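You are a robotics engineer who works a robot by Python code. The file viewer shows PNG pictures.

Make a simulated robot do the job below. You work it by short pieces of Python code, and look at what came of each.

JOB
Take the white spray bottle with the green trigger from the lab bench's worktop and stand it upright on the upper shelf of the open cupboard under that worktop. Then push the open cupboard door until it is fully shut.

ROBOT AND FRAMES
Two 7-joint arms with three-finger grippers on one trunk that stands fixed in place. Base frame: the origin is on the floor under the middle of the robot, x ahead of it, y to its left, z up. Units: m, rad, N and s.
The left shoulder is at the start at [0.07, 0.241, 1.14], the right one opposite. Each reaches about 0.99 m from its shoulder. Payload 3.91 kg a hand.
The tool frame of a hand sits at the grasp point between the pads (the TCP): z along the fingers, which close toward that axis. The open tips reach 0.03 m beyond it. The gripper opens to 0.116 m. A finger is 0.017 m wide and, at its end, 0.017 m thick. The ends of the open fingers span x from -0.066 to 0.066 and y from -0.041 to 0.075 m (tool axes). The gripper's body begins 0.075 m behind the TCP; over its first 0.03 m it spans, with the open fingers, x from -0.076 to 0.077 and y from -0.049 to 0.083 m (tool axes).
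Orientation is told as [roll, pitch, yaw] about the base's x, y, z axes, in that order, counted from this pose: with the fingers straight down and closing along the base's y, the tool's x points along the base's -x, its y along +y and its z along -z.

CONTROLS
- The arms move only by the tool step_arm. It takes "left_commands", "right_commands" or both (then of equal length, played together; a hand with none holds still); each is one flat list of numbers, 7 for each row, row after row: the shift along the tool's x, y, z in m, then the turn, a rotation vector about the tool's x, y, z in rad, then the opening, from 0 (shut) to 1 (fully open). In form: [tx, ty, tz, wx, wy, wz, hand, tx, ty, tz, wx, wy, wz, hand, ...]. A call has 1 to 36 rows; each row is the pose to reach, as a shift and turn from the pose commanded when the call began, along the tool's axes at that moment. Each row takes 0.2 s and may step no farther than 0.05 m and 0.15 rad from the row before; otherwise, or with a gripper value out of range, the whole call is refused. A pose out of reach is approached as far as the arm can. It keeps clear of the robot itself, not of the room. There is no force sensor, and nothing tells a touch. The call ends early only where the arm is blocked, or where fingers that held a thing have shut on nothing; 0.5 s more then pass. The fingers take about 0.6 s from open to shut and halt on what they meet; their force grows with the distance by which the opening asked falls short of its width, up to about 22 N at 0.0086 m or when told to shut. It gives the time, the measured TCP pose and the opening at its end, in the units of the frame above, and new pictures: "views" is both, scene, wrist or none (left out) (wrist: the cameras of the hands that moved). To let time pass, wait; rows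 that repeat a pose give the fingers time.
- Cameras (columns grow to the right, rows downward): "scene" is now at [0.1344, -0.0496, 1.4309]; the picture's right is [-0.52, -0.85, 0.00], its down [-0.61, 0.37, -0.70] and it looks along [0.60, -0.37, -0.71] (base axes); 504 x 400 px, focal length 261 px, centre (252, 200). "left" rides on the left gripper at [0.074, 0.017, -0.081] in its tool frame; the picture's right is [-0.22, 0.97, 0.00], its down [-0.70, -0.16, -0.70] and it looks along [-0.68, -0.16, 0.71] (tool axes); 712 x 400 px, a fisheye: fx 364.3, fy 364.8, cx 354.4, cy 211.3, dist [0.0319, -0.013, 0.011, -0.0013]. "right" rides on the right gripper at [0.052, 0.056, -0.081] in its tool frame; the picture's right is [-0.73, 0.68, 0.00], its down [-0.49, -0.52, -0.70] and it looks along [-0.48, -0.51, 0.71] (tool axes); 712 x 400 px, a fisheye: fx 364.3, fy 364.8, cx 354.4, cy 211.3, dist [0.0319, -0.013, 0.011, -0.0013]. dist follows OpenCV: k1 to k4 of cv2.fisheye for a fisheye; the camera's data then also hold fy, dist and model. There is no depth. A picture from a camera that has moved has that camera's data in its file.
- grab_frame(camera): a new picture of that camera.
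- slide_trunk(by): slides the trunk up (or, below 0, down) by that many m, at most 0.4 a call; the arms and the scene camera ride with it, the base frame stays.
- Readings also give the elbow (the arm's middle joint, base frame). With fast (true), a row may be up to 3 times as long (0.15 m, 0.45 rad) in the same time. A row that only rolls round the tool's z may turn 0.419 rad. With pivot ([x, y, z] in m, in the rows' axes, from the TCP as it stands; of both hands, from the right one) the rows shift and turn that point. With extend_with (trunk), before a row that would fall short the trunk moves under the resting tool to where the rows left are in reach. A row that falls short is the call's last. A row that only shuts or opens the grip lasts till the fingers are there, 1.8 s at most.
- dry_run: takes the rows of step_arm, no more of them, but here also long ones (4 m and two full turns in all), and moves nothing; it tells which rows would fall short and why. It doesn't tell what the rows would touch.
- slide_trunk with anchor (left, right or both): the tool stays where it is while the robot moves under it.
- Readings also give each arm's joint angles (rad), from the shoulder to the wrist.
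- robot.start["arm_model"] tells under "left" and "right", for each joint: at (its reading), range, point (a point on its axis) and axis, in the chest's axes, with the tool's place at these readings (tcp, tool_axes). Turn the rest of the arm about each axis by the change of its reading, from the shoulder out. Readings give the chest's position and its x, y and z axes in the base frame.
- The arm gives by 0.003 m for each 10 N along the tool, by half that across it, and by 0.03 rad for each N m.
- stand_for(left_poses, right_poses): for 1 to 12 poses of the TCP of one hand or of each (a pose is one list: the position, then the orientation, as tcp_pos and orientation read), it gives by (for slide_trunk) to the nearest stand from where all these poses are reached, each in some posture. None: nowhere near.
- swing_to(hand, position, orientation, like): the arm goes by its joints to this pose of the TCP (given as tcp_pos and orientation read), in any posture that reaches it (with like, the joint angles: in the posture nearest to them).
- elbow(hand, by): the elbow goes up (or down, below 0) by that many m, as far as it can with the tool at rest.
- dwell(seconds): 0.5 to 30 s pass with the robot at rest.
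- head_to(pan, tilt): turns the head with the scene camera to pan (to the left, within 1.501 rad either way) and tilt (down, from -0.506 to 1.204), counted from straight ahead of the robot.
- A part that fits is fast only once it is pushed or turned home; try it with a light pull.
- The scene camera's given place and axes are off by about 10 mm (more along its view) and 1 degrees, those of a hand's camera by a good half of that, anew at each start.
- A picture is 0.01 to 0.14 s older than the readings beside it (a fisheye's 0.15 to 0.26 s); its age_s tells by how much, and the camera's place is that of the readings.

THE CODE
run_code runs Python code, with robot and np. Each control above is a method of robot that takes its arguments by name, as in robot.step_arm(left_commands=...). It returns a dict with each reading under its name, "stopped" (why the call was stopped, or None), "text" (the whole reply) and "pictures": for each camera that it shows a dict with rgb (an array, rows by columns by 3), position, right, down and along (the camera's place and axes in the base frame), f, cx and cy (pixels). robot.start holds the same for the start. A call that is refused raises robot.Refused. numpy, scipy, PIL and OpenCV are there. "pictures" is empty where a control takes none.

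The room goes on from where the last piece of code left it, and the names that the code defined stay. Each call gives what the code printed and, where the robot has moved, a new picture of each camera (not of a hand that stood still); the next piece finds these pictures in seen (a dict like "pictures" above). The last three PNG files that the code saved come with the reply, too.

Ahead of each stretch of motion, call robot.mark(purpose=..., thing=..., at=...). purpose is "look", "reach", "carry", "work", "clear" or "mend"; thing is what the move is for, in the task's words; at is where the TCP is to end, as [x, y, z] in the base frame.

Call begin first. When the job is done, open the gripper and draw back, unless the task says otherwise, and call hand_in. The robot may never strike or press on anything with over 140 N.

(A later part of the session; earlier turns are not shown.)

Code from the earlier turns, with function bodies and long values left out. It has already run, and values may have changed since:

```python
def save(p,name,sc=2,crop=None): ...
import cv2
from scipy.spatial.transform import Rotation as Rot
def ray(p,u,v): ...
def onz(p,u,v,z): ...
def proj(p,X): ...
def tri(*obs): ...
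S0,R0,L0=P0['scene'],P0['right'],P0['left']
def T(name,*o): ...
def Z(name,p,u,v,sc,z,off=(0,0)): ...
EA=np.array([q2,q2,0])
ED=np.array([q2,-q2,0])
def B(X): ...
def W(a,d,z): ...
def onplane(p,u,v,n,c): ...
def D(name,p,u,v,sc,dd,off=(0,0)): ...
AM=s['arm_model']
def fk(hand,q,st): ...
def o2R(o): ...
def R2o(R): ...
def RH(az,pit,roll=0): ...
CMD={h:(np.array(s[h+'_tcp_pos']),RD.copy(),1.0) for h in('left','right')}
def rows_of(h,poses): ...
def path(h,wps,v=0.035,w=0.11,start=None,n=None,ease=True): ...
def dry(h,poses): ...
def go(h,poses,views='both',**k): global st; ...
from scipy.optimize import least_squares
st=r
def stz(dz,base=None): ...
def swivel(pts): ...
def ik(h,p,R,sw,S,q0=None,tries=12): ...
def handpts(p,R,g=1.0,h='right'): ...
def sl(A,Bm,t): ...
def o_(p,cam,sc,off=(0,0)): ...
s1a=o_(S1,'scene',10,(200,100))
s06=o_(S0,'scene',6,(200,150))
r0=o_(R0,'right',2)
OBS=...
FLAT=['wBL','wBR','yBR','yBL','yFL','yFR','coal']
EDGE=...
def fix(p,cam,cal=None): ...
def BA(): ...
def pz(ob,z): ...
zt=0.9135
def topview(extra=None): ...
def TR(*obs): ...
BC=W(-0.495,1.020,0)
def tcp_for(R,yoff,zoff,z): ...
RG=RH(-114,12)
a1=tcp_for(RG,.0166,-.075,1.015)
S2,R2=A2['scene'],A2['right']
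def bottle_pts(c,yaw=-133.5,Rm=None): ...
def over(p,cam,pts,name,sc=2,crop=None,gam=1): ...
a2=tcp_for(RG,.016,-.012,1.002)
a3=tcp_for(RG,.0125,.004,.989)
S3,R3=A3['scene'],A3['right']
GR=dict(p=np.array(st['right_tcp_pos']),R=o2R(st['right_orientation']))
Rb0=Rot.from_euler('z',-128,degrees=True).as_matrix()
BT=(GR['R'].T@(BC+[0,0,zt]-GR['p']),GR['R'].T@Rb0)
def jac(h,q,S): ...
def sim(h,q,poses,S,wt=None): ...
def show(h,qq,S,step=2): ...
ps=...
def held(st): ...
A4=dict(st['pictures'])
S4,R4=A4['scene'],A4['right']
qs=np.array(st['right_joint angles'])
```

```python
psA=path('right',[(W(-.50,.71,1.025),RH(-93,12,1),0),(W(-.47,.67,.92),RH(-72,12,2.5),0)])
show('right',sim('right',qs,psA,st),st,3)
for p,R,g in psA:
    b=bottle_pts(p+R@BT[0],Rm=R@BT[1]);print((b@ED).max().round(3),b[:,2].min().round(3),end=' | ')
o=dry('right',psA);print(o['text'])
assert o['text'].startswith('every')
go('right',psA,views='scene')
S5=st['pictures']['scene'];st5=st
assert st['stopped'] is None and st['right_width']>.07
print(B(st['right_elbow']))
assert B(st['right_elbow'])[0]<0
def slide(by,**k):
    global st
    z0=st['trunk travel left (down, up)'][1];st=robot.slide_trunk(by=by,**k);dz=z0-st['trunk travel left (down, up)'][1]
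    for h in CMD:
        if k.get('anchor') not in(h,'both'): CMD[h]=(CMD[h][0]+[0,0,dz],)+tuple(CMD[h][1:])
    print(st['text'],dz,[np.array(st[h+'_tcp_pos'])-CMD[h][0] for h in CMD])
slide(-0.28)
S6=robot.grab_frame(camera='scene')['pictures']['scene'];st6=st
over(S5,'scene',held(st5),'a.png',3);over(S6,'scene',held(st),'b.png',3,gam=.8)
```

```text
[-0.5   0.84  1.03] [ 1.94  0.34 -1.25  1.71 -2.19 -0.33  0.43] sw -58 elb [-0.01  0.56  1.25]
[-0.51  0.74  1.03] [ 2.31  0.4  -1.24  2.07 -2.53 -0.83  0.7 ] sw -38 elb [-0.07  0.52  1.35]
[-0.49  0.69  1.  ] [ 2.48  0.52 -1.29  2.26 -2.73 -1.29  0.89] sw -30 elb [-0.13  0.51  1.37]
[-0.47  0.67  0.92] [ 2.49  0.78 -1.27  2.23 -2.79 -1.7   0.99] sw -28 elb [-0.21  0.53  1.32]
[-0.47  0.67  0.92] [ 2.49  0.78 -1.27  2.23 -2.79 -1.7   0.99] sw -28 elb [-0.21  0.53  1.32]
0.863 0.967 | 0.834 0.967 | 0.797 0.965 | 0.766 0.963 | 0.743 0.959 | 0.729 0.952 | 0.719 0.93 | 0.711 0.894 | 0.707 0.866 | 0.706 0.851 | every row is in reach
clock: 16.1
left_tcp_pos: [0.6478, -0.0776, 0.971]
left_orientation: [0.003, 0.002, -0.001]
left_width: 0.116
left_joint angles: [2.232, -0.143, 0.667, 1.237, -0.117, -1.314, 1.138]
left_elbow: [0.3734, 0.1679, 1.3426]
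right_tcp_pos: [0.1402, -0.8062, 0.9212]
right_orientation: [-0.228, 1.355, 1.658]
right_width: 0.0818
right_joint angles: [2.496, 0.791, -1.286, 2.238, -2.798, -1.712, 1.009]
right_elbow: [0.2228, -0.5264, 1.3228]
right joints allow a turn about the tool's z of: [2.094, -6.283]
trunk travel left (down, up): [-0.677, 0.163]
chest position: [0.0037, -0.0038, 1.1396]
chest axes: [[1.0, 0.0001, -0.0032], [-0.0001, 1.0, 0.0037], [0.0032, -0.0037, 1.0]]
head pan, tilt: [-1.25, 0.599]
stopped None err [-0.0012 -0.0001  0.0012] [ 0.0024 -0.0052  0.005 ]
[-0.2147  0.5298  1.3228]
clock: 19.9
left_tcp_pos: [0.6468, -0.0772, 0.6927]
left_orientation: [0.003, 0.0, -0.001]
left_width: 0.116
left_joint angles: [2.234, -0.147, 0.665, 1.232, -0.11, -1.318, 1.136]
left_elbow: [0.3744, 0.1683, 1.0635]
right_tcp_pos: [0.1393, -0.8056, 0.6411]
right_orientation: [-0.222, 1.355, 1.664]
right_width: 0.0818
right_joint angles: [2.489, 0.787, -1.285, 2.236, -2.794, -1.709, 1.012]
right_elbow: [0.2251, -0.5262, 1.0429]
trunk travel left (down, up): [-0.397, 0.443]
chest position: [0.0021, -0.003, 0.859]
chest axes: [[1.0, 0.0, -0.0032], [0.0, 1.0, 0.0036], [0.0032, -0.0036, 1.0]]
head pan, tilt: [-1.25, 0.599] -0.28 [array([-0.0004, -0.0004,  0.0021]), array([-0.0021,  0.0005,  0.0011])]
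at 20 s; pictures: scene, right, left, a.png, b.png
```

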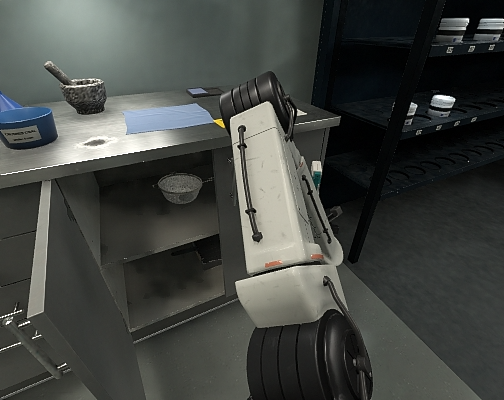

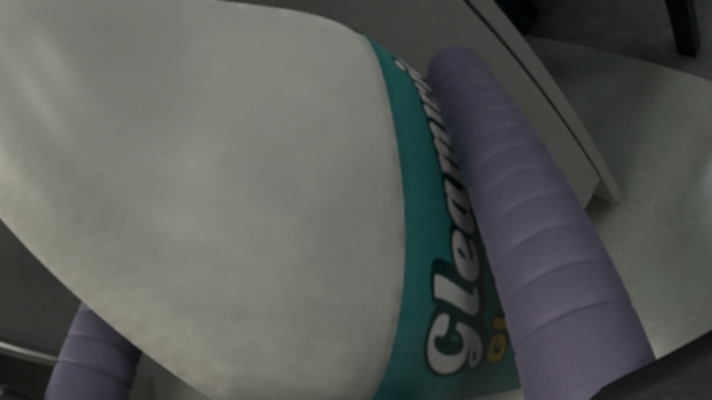

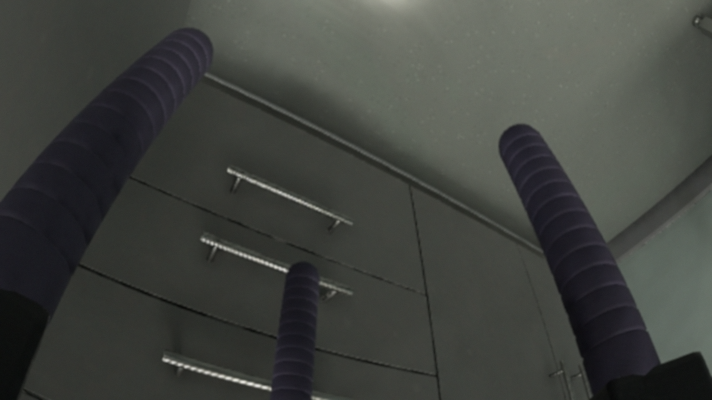

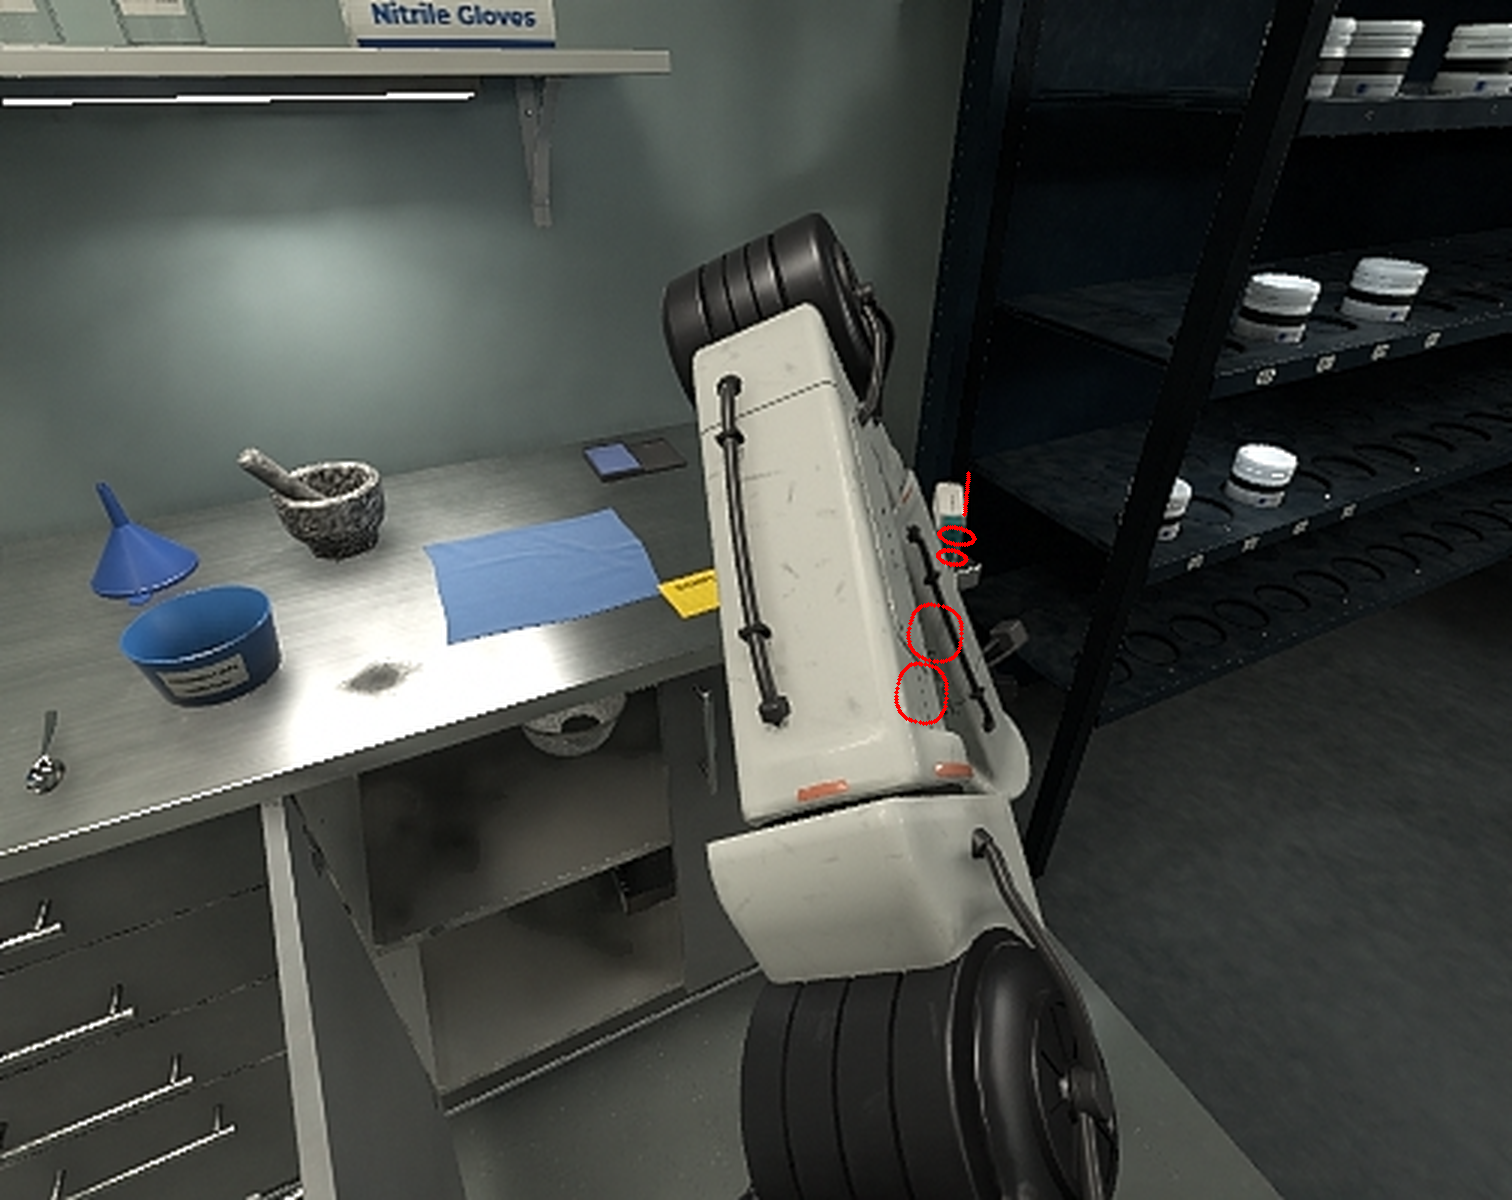

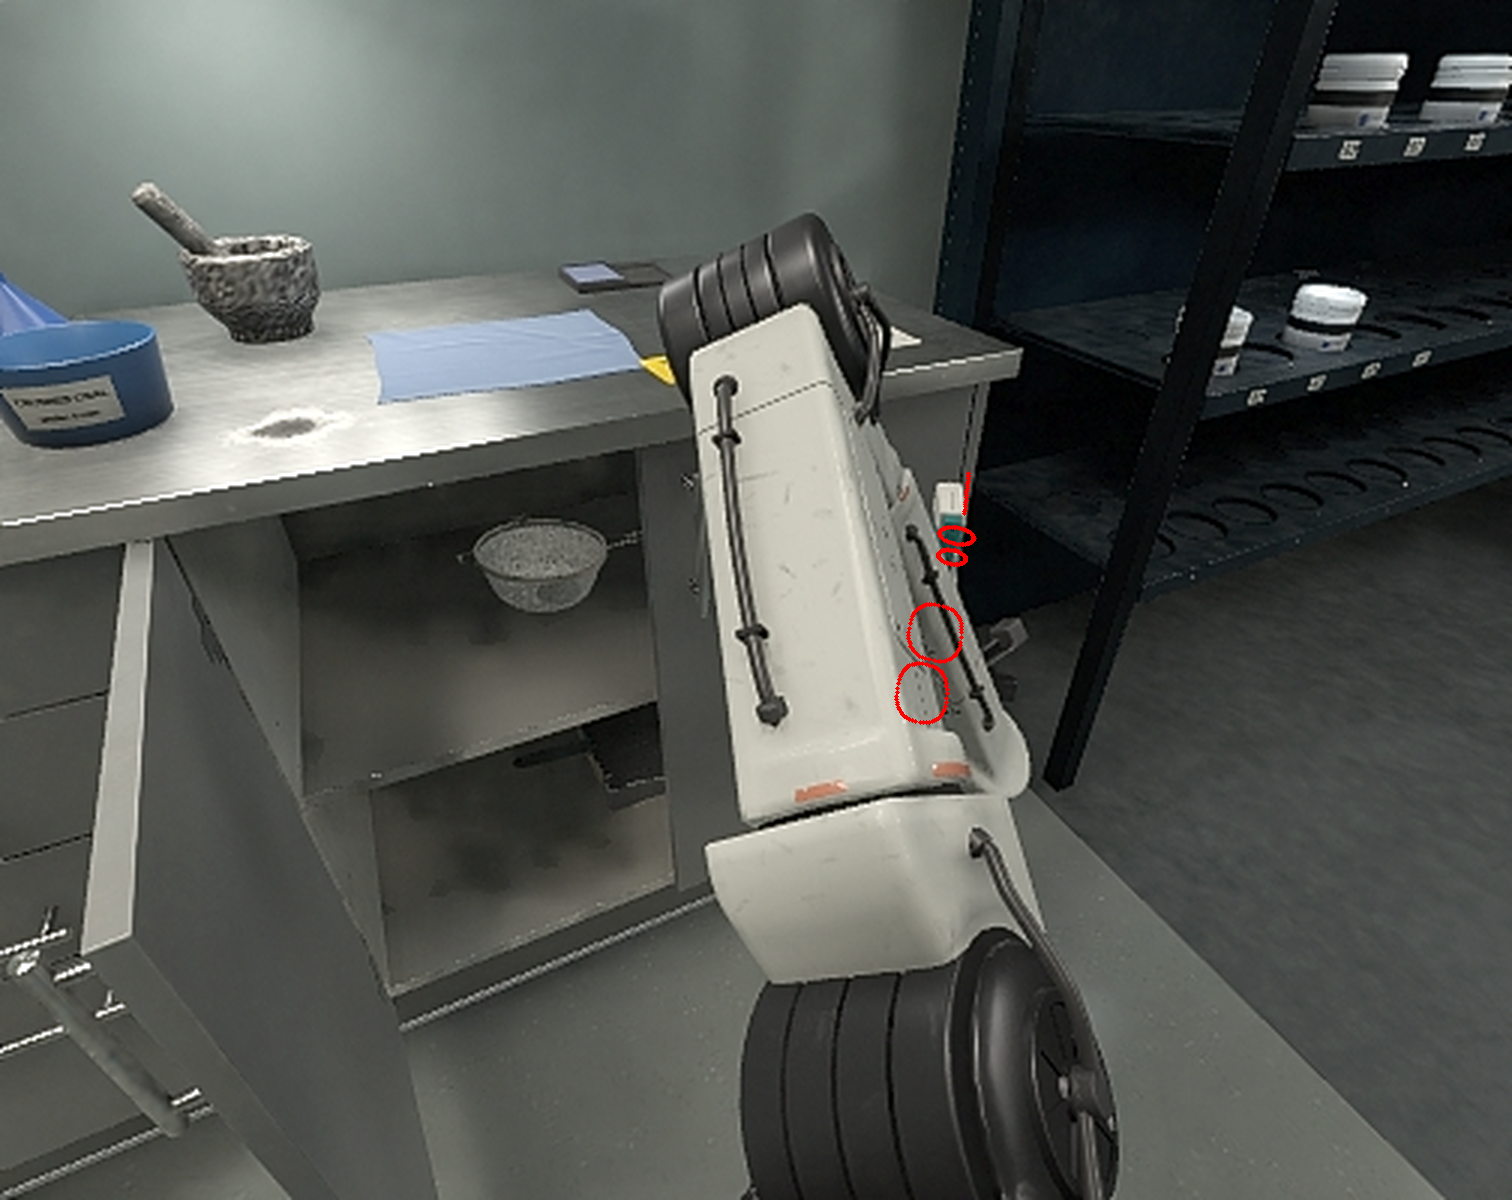

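```python
def avg(cam,n=5):
    ps_=[robot.grab_frame(camera=cam)['pictures'][cam] for i in range(n)];p=dict(ps_[-1]);p['rgb']=np.mean([q['rgb'].astype(float) for q in ps_],0).astype(np.uint8);return p
S6=avg('scene');L6=avg('left',2);R6=avg('right',2)
def enh(p,name,sc,crop,lo=20,hi=130):
    a=np.clip((p['rgb'].astype(float)-lo)/(hi-lo),0,1)*255;save({'rgb':a.astype(np.uint8)},name,sc,crop)
enh(S6,'a.png',8,(70,210,250,350));enh(S5,'b.png',8,(90,250,270,390));enh(R0,'c.png',4,(180,0,520,160))
```

```text
at 20 s; pictures: a.png, b.png, c.png
```

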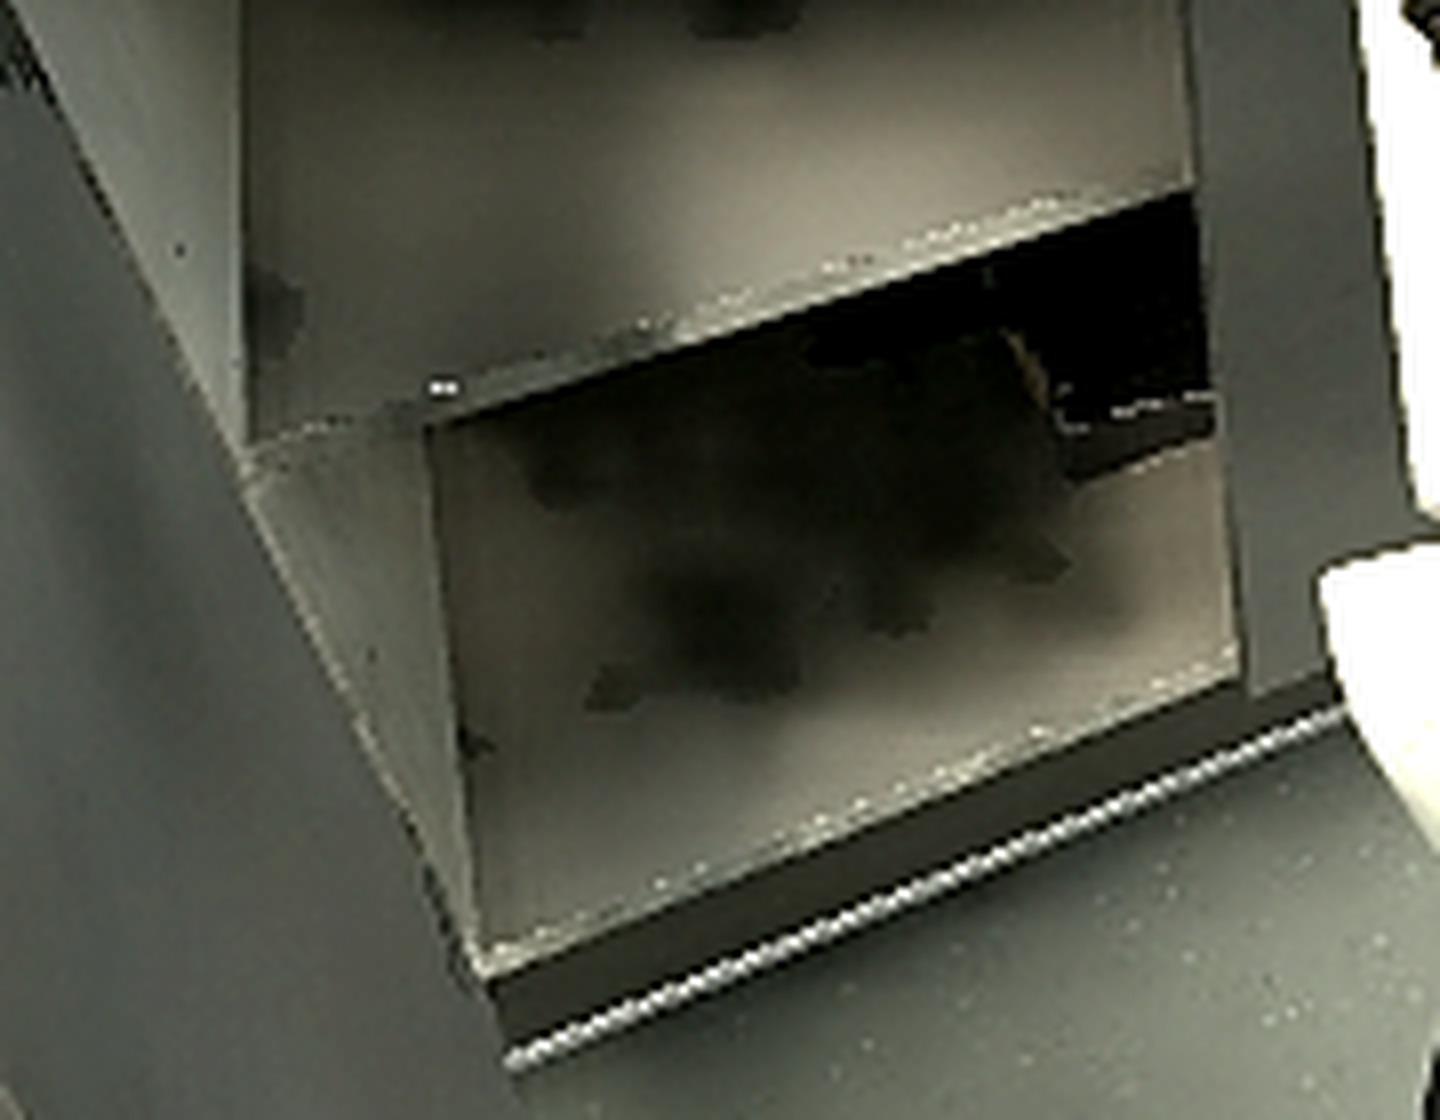

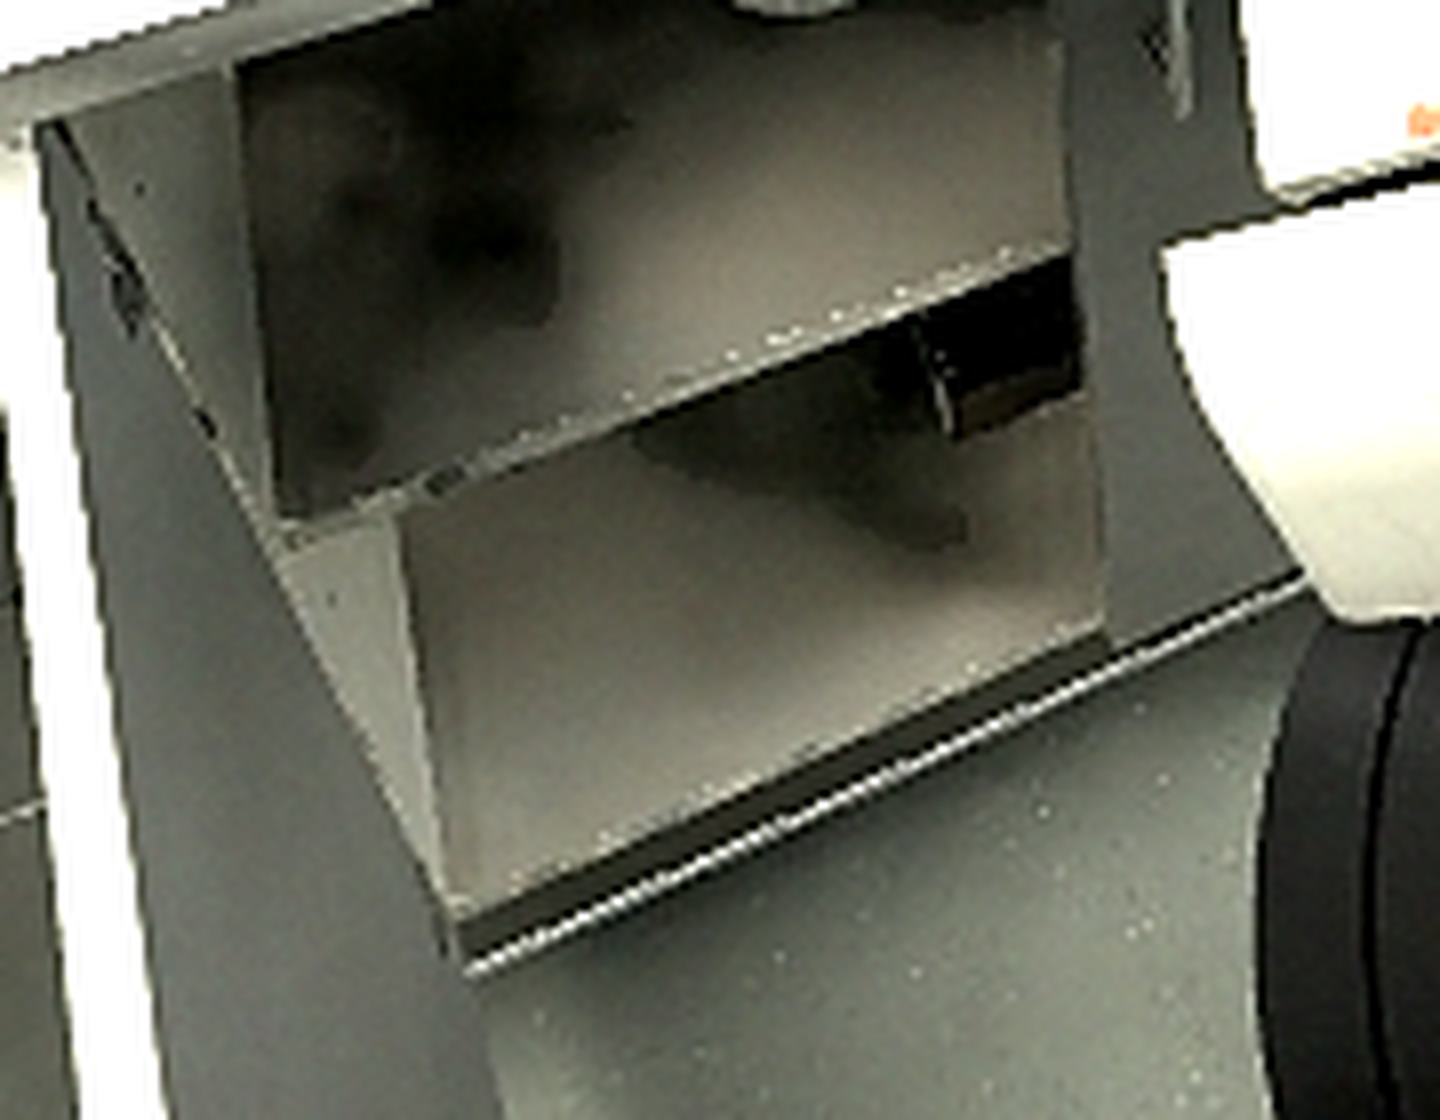

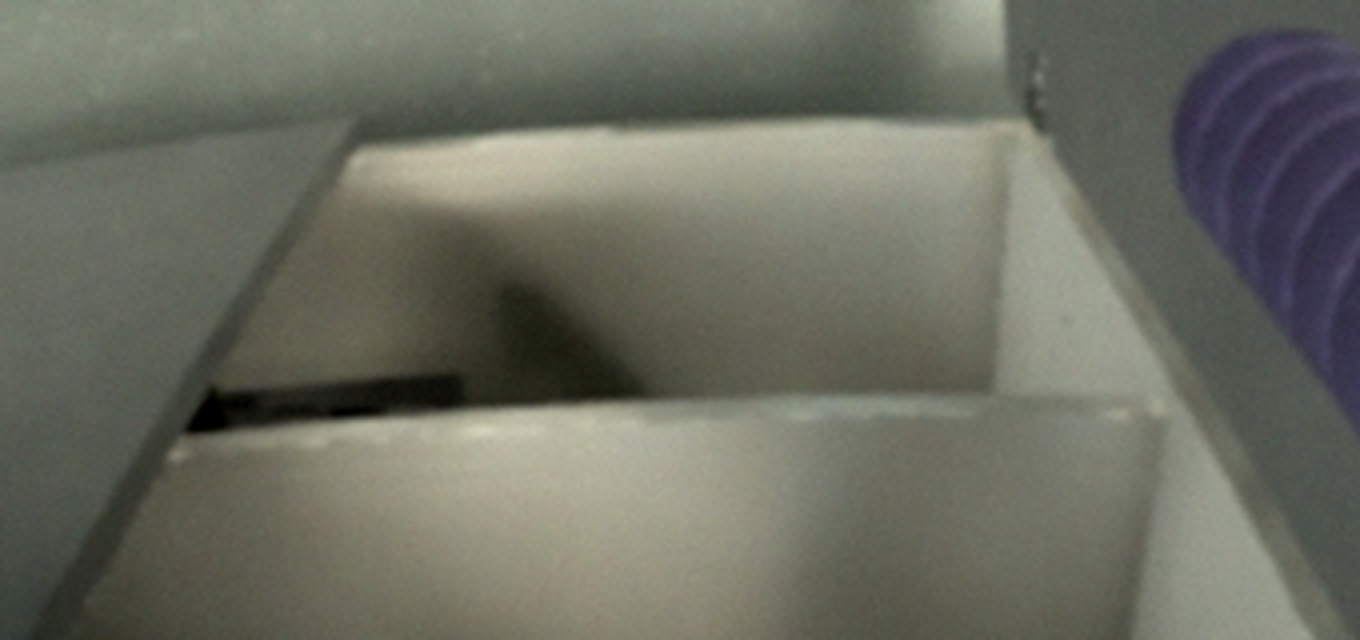

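```python
s6a=o_(S6,'scene',8,(70,210));s5a=o_(S5,'scene',8,(90,250));r0c=o_(R0,'right',4,(180,0));s63=o_(S6,'scene',3);s53=o_(S5,'scene',3);l6=o_(L6,'left',1);r4=o_(R4,'right',2);r2=o_(R2,'right',2)
OBS['shelf']=[s6a(248,445,2),s5a(281,524,2),r0c(1160,415,2)]
OBS['bottom']=[s6a(482,955,2),s5a(452,903,2),r0c(1012,135,2)]
OBS['clothFL']=[s63(379,404),s53(449,644),r0(735,732,8)];OBS['clothBL']=[s63(367,334),s53(424,547)];OBS['clothBR']=[s63(589,309),s53(611,509)]
OBS['corner']=[s63(1021,350),s1a(1272,890),r4(1279,82)]
OBS['yBL']+=[s63(640,360)];OBS['wBR']+=[r2(1212,26)];OBS['labTL']+=[r2(762,266)];OBS['labBL']+=[r2(1006,438)]
OBS['bTR']+=[s63(110,375)];OBS['bBR']+=[s63(124,417)];OBS['bBL']+=[s63(26,431)]
OBS['h2']+=[l6(163,356)];OBS['h3']+=[l6(201,237),s63(66,932)];OBS['h4']+=[l6(227,170),s63(121,1006)]
FLAT+=['clothFL','clothBL','clothBR']
EDGE+=[s63(5,524),s63(290,478),s63(940,364),r4(1312,250),r4(1333,500)]
PT=BA()
def line_a(obs):
    def f(x):
        res=[]
        for p,c,u,v,sg in obs:
            o,d=ray(fix(p,c),u,v);o=B(o);d=B(d);n=np.array([d[2],-d[1]]);n/=np.linalg.norm(n);res.append(n@(x-o[1:]))
        return res
    o=least_squares(f,[.8,.5]);return o.x,o.fun
print('shelf top',line_a([s6a(443,387),s6a(645,323),s6a(835,266),s6a(1040,205),s5a(528,436),s5a(733,355),s5a(900,293),s5a(1010,252),r0c(180,457),r0c(478,432),r0c(790,418),r0c(1115,415)]))
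print('shelf under',line_a([s6a(430,424),s6a(800,310),s6a(1190,187),s5a(640,413),s5a(900,316),s5a(1070,252),r0c(200,430),r0c(460,407),r0c(640,397)]))
print('bottom top',line_a([s6a(500,949),s6a(820,821),s6a(1040,731),s5a(603,838),s5a(970,668),r0c(490,140),r0c(850,127)]))
print('wt under',line_a([s63(180,535),s63(400,494),s63(630,449),s53(360,775),s53(520,726),r0(660,515),r0(1000,499),r0(350,513)]))
print('door free top inner',TR(s63(132,936),s06(291,767)),'outer',TR(s63(81,951),s06(249,762)))
print('handle top',TR(s63(22,962),s06(183,693)),'handle bot',TR(s63(178,1133),s06(203,874)))
print('sieve handle',TR(s63(607,545),r0(482,497)),'sieve ear',TR(s63(458,558),r0(682,506)))
print('rdoor handle',TR(s63(706,616),s53(713,793)),TR(s63(686,481),s53(697,687)))
def pd(ob,d): p,c,u,v,_=ob;return B(onplane(fix(p,c),u,v,ED,d))
print('rdoor edge',pd(s63(641,450),.81),pd(s6a(1250,698),.81),TR(s6a(1250,698),r0c(350,118)))
for u,v in[(125,545),(153,541)]: print('door top hinge end',pz(s63(u,v),.872))
```

```text
{'scene': array([-0.0069, -0.0041, -0.0027, -0.0033, -0.0055, -0.0061]), 'right': array([ 0.0047, -0.0037,  0.0085,  0.0003, -0.0007,  0.0033]), 'left': array([ 0.0054, -0.004 , -0.0044, -0.0012,  0.0022, -0.0046])} zt,de,skew [ 0.9115  0.7793 -0.001 ] rms 0.7539468441825796 6.210501806258435
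wBL [-0.4339  0.9191  0.9115]
wBR [-0.5624  0.9179  0.9118]
yBR [-0.3799  0.9223  0.9118]
yBL [-0.2542  0.9173  0.9117]
yFL [-0.258   0.8415  0.9115]
yFR [-0.3848  0.8475  0.9115]
labTL [-0.4466  0.9969  1.011 ]
labBL [-0.4474  0.9971  0.9249]
trig [-0.4536  1.0212  1.1106]
inkFR [-0.4193  1.2206  0.9155]
inkBR [-0.4191  1.3305  0.9192]
padBR [-0.3433  1.326   0.9244]
padFR [-0.3457  1.2357  0.9205]
padBL [-0.2821  1.3266  0.9242]
coal [0.0747 0.8789 0.9115]
bTL [0.2562 0.9081 0.9653]
bTR [0.1847 0.9037 0.9658]
bBR [0.1901 0.9129 0.9293]
bBL [0.254  0.9118 0.9291]
h1 [0.3747 0.782  0.8068]
h2 [0.3739 0.7808 0.6624]
h3 [0.3738 0.7791 0.5182]
h4 [0.3734 0.7741 0.4018]
shelf [0.1759 0.8498 0.528 ]
bottom [0.1796 0.8428 0.1648]
clothFL [-0.001   0.908   0.9114]
clothBL [-0.0057  1.1431  0.9115]
clothBR [-0.2641  1.138   0.9116]
corner [-0.647   0.7806  0.9093]
shelf top (array([0.8513, 0.5252]), array([ 0.0001,  0.0009,  0.0003, -0.0006, -0.0007,  0.0005, -0.0003,
       -0.0009,  0.0009,  0.0003,  0.0001, -0.0005]))
shelf under (array([0.8475, 0.5111]), array([ 0.0001, -0.0006, -0.0002,  0.0018,  0.0002, -0.0007,  0.0003,
       -0.0004, -0.0005]))
bottom top (array([0.8355, 0.1743]), array([ 0.    , -0.0004,  0.0003, -0.0007,  0.0007, -0.0007,  0.0007]))
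wt under (array([0.7811, 0.8788]), array([-0.0006, -0.0008,  0.0008, -0.0016, -0.0015,  0.0021,  0.001 ,
        0.0007]))
door free top inner (array([0.1446, 0.4141, 0.8749]), [0.0009, 0.0009]) outer (array([0.1597, 0.41  , 0.88  ]), [0.0014, 0.0014])
handle top (array([0.2029, 0.4525, 0.8414]), [0.0003, 0.0003]) handle bot (array([0.2008, 0.4465, 0.6782]), [0.0001, 0.0001])
sieve handle (array([-0.2477,  1.1199,  0.5841]), [0.0015, 0.0015]) sieve ear (array([-0.0404,  1.0587,  0.6505]), [0.0007, 0.0007])
rdoor handle (array([-0.2597,  0.7738,  0.6759]), [0.0003, 0.0003]) (array([-0.2647,  0.826 ,  0.8128]), [0.0, 0.0])
rdoor edge [-0.2144  0.81    0.8634] [-0.214   0.81    0.1673] (array([-0.2176,  0.8167,  0.158 ]), [0.0016, 0.0016])
door top hinge end [0.1961 0.795  0.872 ]
door top hinge end [0.1781 0.7928 0.872 ]
at 20 s; pictures: none, as the robot has not moved
```

```python
from scipy.ndimage import map_coordinates,gaussian_filter
def surf(xs,hs):
    X_,H_=np.meshgrid(xs,hs);Y_=-.028*(1-np.abs(X_/.052)**2.5)**(1/2.5);return np.stack([X_.ravel(),Y_.ravel(),H_.ravel()],1)
def samp(p,Xw,sg):
    uv=proj(fix(p,'right'),Xw)-.5;key=(id(p),sg)
    if key not in CC: CC[key]=gaussian_filter(np.log(p['rgb'][:,:,0].astype(float)+15),sg)
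    return map_coordinates(CC[key],[uv[:,1],uv[:,0]],order=1,mode='nearest')
CC={}
M=surf(np.linspace(-.04,.028,90),np.linspace(.073,.102,40))
def align(pa,ca,Ra,pb,cb,Rb,dof):
    x=np.zeros(len(dof))
    def pose(x):
        y=np.zeros(6);y[dof]=x;Rr=Rot.from_rotvec(y[3:]).as_matrix();piv=np.array([0,0,.08])
        return cb+Rb@(y[:3]+piv-Rr@piv),Rb@Rr,y
    for sg in(8,4,2,1):
        ref=samp(pa,ca+M@Ra.T,sg);ref=(ref-ref.mean())/ref.std()
        def f(x):
            c,R,_=pose(x);v=samp(pb,c+M@R.T,sg);return (v-v.mean())/v.std()-ref
        o=least_squares(f,x,x_scale=np.array([.001]*3+[.02]*3)[dof],diff_step=None,jac='3-point');x=o.x
    c,R,y=pose(x);print('rms',np.sqrt(np.mean(o.fun**2)),y[:3],np.degrees(y[3:]));return c,R
Rz=lambda a:Rot.from_euler('z',a,degrees=True).as_matrix()
c3,Rb3=align(R2,BC+[0,0,zt],Rz(-133.5),R3,BC+[0,0,zt],Rz(-129),[0,1,2,5])
p6=np.array(st['right_tcp_pos']);Rt6=o2R(st['right_orientation']);Dm=Rt6@GR['R'].T
c6,Rb6=align(R3,c3,Rb3,R6,p6+Dm@(c3-GR['p']),Dm@Rb3,[0,1,2,3,4,5])
up=Rt6.T@Rb6[:,2];print('up in tool',up,'roll needed',np.degrees(np.arctan2(-up[1],up[0])),'pitch',np.degrees(np.arcsin(-up[2])))
BT2=(Rt6.T@(c6-(c3[2]-zt)*Rb6[:,2]-p6),Rt6.T@Rb6);print(BT[0],BT2[0])
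BT1=BT;BT=BT2
p4=np.array([0.254,-0.9607,1.0346]);Rt4=o2R([-0.004,1.363,1.309])
over(S4,'scene',bottle_pts(p4+Rt4@BT[0],Rm=Rt4@BT[1]),'a.png',9,(250,90,330,200))
over(S6,'scene',held(st),'b.png',12,(290,150,350,220))
```

```text
rms 0.8461670503070506 [-0.0099 -0.0106  0.0227] [ 0.      0.     15.9034]
rms 0.8776514818613531 [-0.0054 -0.0045 -0.001 ] [-28.5648  -5.6855  15.619 ]
up in tool [ 0.8175 -0.4594 -0.3473] roll needed 29.334925097733233 pitch 20.320785480501783
[-0.0748  0.0137  0.0105] [-0.063   0.0727  0.0075]
at 20 s; pictures: a.png, b.png
```

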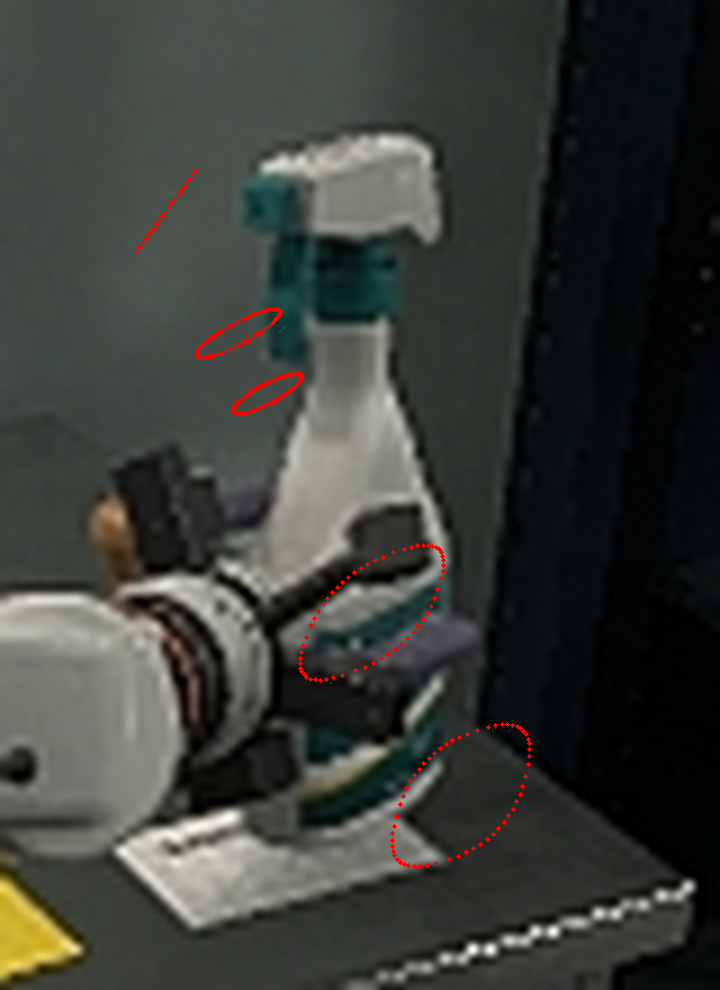

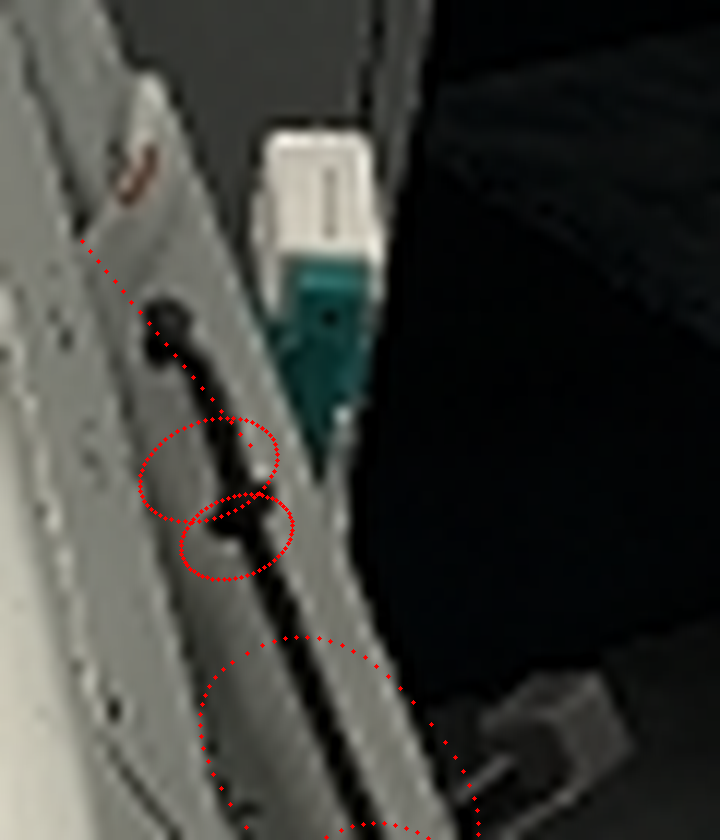

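```python
BT=BT1
c3=BC+[0,0,zt];Rb3=Rz(-128)
g3=cv2.cvtColor(R3['rgb'],cv2.COLOR_RGB2GRAY);g6=cv2.cvtColor(R4['rgb'],cv2.COLOR_RGB2GRAY)
def nrm(g):
    g=np.log(g.astype(float)+10);g=gaussian_filter(g,1)-gaussian_filter(g,10);return np.clip(128+g*200,0,255).astype(np.uint8)
mask=np.zeros_like(g3);cv2.fillPoly(mask,[np.array([[395,45],[418,55],[440,130],[470,220],[495,300],[497,370],[425,385],[425,200]])],255)
f0=cv2.goodFeaturesToTrack(nrm(g3),40,.05,8,mask=mask);f1,ok,er=cv2.calcOpticalFlowPyrLK(nrm(g3),nrm(g6),f0,None,winSize=(17,17),maxLevel=2)
def hit(p,u,v,c,Rb):
    o,d=ray(fix(p,'right'),u,v);t=np.linspace(.01,.25,2400);Q=(o+t[:,None]*d-c)@Rb;F=np.abs(Q[:,0]/.052)**2.5+np.abs(Q[:,1]/.028)**2.5
    return Q[np.argmax(F<1)] if (F<1).any() else None
MP=[(hit(R3,*(a+.5),c3,Rb3),b+.5) for a,b,k in zip(f0[:,0],f1[:,0],ok[:,0]) if k];MP=[m for m in MP if m[0] is not None]
s4a=o_(S4,'scene',9,(250,90));s6b=o_(S6,'scene',12,(290,150))
Rb1=Rz(-133.5);nb=Rb1[:,1]
def inb(ob): p,c,u,v,_=ob;return Rb1.T@(onplane(fix(p,c),u,v,nb,nb@c3)-c3)
noz=inb(s1a(531,125));col=inb(s1a(650,210));tail=inb(s1a(742,180));print(noz,col,tail)
def f(x):
    Rb=BT1[1]@Rot.from_rotvec(x[3:]).as_matrix();c=BT1[0]+x[:3];res=[]
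    res+=list((proj(fix(R4,'right'),p4+(c+np.array([m[0] for m in MP])@Rb.T)@Rt4.T)-np.array([m[1] for m in MP])).ravel()/1.5)
    for m,ob,pp,RR in[(noz,s4a(262,208),p4,Rt4),(col,s4a(355,281),p4,Rt4),(noz,s6b(330,316),p6,Rt6)]:
        res+=list((proj(fix(ob[0],'scene'),pp+RR@(c+Rb@m))[0]-ob[2:4])/.5)
    return np.array(res)
o=least_squares(f,np.zeros(6),loss='cauchy',x_scale=.01);x=o.x;print(len(MP),np.median(np.abs(o.fun)),o.fun[-6:],x[:3],np.degrees(x[3:]))
BT=(BT1[0]+x[:3],BT1[1]@Rot.from_rotvec(x[3:]).as_matrix())
up=BT[1][:,2];print('roll needed',np.degrees(np.arctan2(-up[1],up[0])),'pitch',np.degrees(np.arcsin(-up[2])),'height',-BT[0]@up)
over(S4,'scene',bottle_pts(p4+Rt4@BT[0],Rm=Rt4@BT[1]),'a.png',9,(250,90,330,200))
over(S6,'scene',held(st),'b.png',12,(290,150,350,220))
```

```text
[-0.0533 -0.      0.2544] [-0.0005  0.      0.2148] [0.0411 0.     0.2207]
37 0.2226799283239605 [ 0.2203 -0.1888 -0.1703  0.8901 -0.7766  0.2716] [-0.0014 -0.0008 -0.0003] [-2.5631 -0.4896  2.2319]
roll needed 2.9140754236000626 pitch 12.078793755968414 height 0.07724207500123267
at 20 s; pictures: a.png, b.png
```

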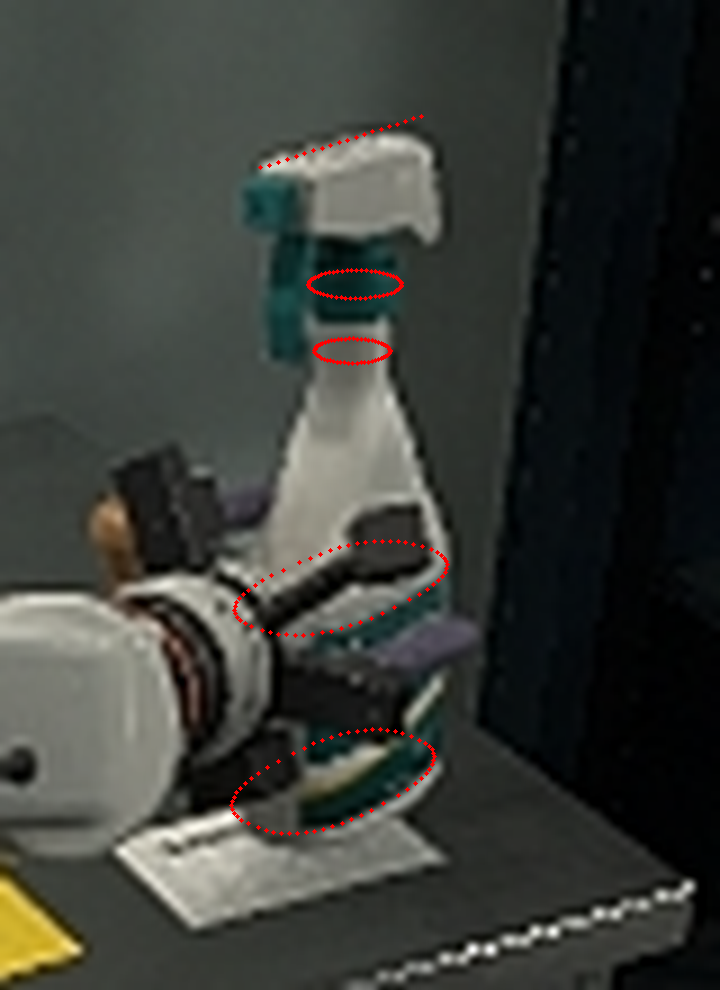

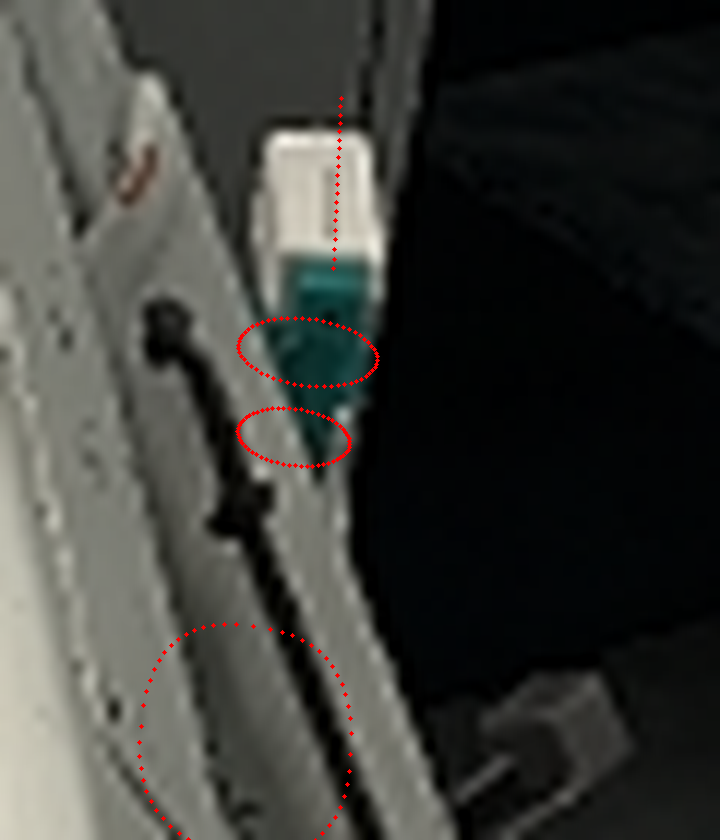

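```python
qs=np.array(st['right_joint angles'])
RP=RH(-36,12,2.9)
psC=path('right',[(W(-.28,.675,.636),RH(-54,12,2.9),0),(W(-.06,.73,.632),RH(-39,12,2.9),0),(W(-.02,.82,.63),RP,0),(W(.0,.945,.625),RP,0)])
show('right',sim('right',qs,psC,st),st,2)
for p,R,g in psC:
    b=bottle_pts(p+R@BT[0],Rm=R@BT[1]);H=np.vstack([b,handpts(p,R,.7)]);print((H@EA).min().round(3),(H@EA).max().round(3),(H@ED).max().round(3),H[:,2].min().round(3),H[:,2].max().round(3))
o=dry('right',psC);print(len(psC),o['text'])
```

```text
[-0.46  0.67  0.64] [ 2.5   0.78 -1.25  2.25 -2.78 -1.71  0.98] sw -26 elb [-0.22  0.53  1.05]
[-0.4   0.67  0.64] [ 2.53  0.75 -1.19  2.34 -2.77 -1.81  0.93] sw -22 elb [-0.21  0.52  1.06]
[-0.33  0.67  0.64] [ 2.55  0.73 -1.1   2.41 -2.76 -1.89  0.86] sw -16 elb [-0.21  0.52  1.06]
[-0.27  0.68  0.64] [ 2.56  0.72 -0.97  2.45 -2.74 -1.92  0.77] sw -10 elb [-0.2   0.52  1.07]
[-0.2   0.68  0.63] [ 2.58  0.72 -0.8   2.48 -2.68 -1.93  0.63] sw 0 elb [-0.2   0.52  1.07]
[-0.13  0.7   0.63] [ 2.55  0.72 -0.6   2.47 -2.62 -1.9   0.5 ] sw 9 elb [-0.19  0.52  1.06]
[-0.07  0.72  0.63] [ 2.49  0.68 -0.45  2.39 -2.62 -1.8   0.42] sw 13 elb [-0.16  0.53  1.06]
[-0.03  0.78  0.63] [ 2.43  0.62 -0.38  2.24 -2.67 -1.61  0.36] sw 11 elb [-0.13  0.53  1.06]
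[-0.01  0.84  0.63] [ 2.35  0.57 -0.35  2.05 -2.74 -1.41  0.34] sw 7 elb [-0.1   0.54  1.05]
[-0.    0.91  0.63] [ 2.26  0.54 -0.33  1.83 -2.78 -1.23  0.33] sw 3 elb [-0.08  0.54  1.03]
[0.   0.94 0.63] [ 2.2   0.53 -0.34  1.71 -2.82 -1.13  0.33] sw 1 elb [-0.07  0.55  1.02]
[0.   0.94 0.63] [ 2.2   0.53 -0.34  1.71 -2.82 -1.13  0.33] sw 1 elb [-0.07  0.55  1.02]
-0.522 -0.363 0.717 0.57 0.831
-0.499 -0.343 0.715 0.57 0.83
-0.464 -0.315 0.714 0.569 0.829
-0.43 -0.286 0.714 0.568 0.829
-0.397 -0.259 0.715 0.568 0.828
-0.369 -0.231 0.717 0.567 0.827
-0.34 -0.204 0.72 0.566 0.827
-0.309 -0.173 0.724 0.566 0.826
-0.276 -0.142 0.728 0.565 0.825
-0.243 -0.11 0.734 0.565 0.825
-0.212 -0.08 0.741 0.564 0.824
-0.185 -0.053 0.753 0.564 0.824
-0.162 -0.03 0.77 0.563 0.823
-0.145 -0.012 0.793 0.562 0.822
-0.132 0.0 0.825 0.562 0.822
-0.123 0.011 0.858 0.561 0.821
-0.114 0.021 0.89 0.56 0.82
-0.107 0.028 0.923 0.559 0.819
-0.103 0.032 0.956 0.557 0.817
-0.101 0.034 0.98 0.556 0.816
-0.101 0.034 0.992 0.556 0.816
21 every row is in reach
at 20 s; pictures: scene
```

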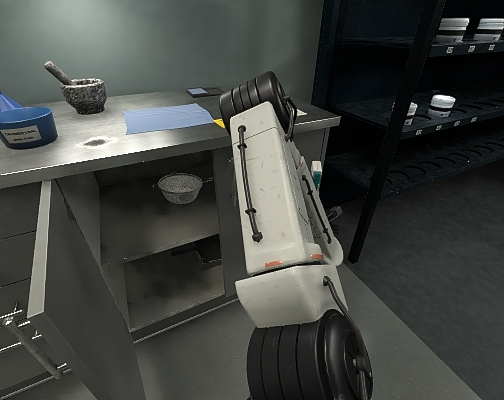

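```python
RP=RH(-42,12,2.9);PL=W(.02,.945,.603)
psC=path('right',[(W(-.28,.675,.636),RH(-54,12,2.9),0),(W(-.05,.73,.632),RH(-43,12,2.9),0),(W(.005,.82,.63),RP,0),(PL+[0,0,.02],RP,0)])
o=dry('right',psC);print(o['text']);assert o['text'].startswith('every')
robot.mark(purpose="look",thing="upper shelf",at=st['right_tcp_pos'])
st=robot.head_to(pan=-0.65,tilt=0.65);S7=avg('scene',3)
robot.mark(purpose="carry",thing="white spray bottle",at=[float(x) for x in PL])
go('right',psC)
S8=avg('scene',3);R8=avg('right',2)
over(S7,'scene',None,'a.png',3,gam=.8);over(S8,'scene',held(st),'b.png',3,gam=.8);over(R8,'right',None,'c.png',2,gam=.7)
```

```text
every row is in reach
clock: 26.6
left_tcp_pos: [0.6465, -0.0768, 0.6902]
left_orientation: [0.003, 0.002, -0.001]
left_width: 0.116
left_joint angles: [2.238, -0.148, 0.665, 1.239, -0.112, -1.314, 1.138]
left_elbow: [0.3736, 0.1664, 1.0641]
right_tcp_pos: [0.6812, -0.6538, 0.6236]
right_orientation: [-0.248, 1.353, 2.153]
right_width: 0.0818
right_joint angles: [2.189, 0.482, -0.274, 1.71, -2.597, -1.152, 0.241]
right_elbow: [0.3488, -0.4191, 1.0205]
right joints allow a turn about the tool's z of: [3.665, -4.189]
trunk travel left (down, up): [-0.397, 0.443]
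chest position: [0.0046, -0.0014, 0.8589]
chest axes: [[1.0, 0.0, -0.0053], [0.0, 1.0, 0.0028], [0.0053, -0.0028, 1.0]]
head pan, tilt: [-0.651, 0.649]
stopped None err [-0.0012  0.0003  0.0006] [ 0.0037 -0.0012 -0.0026]
at 27 s; pictures: scene, right, a.png, b.png, c.png
```

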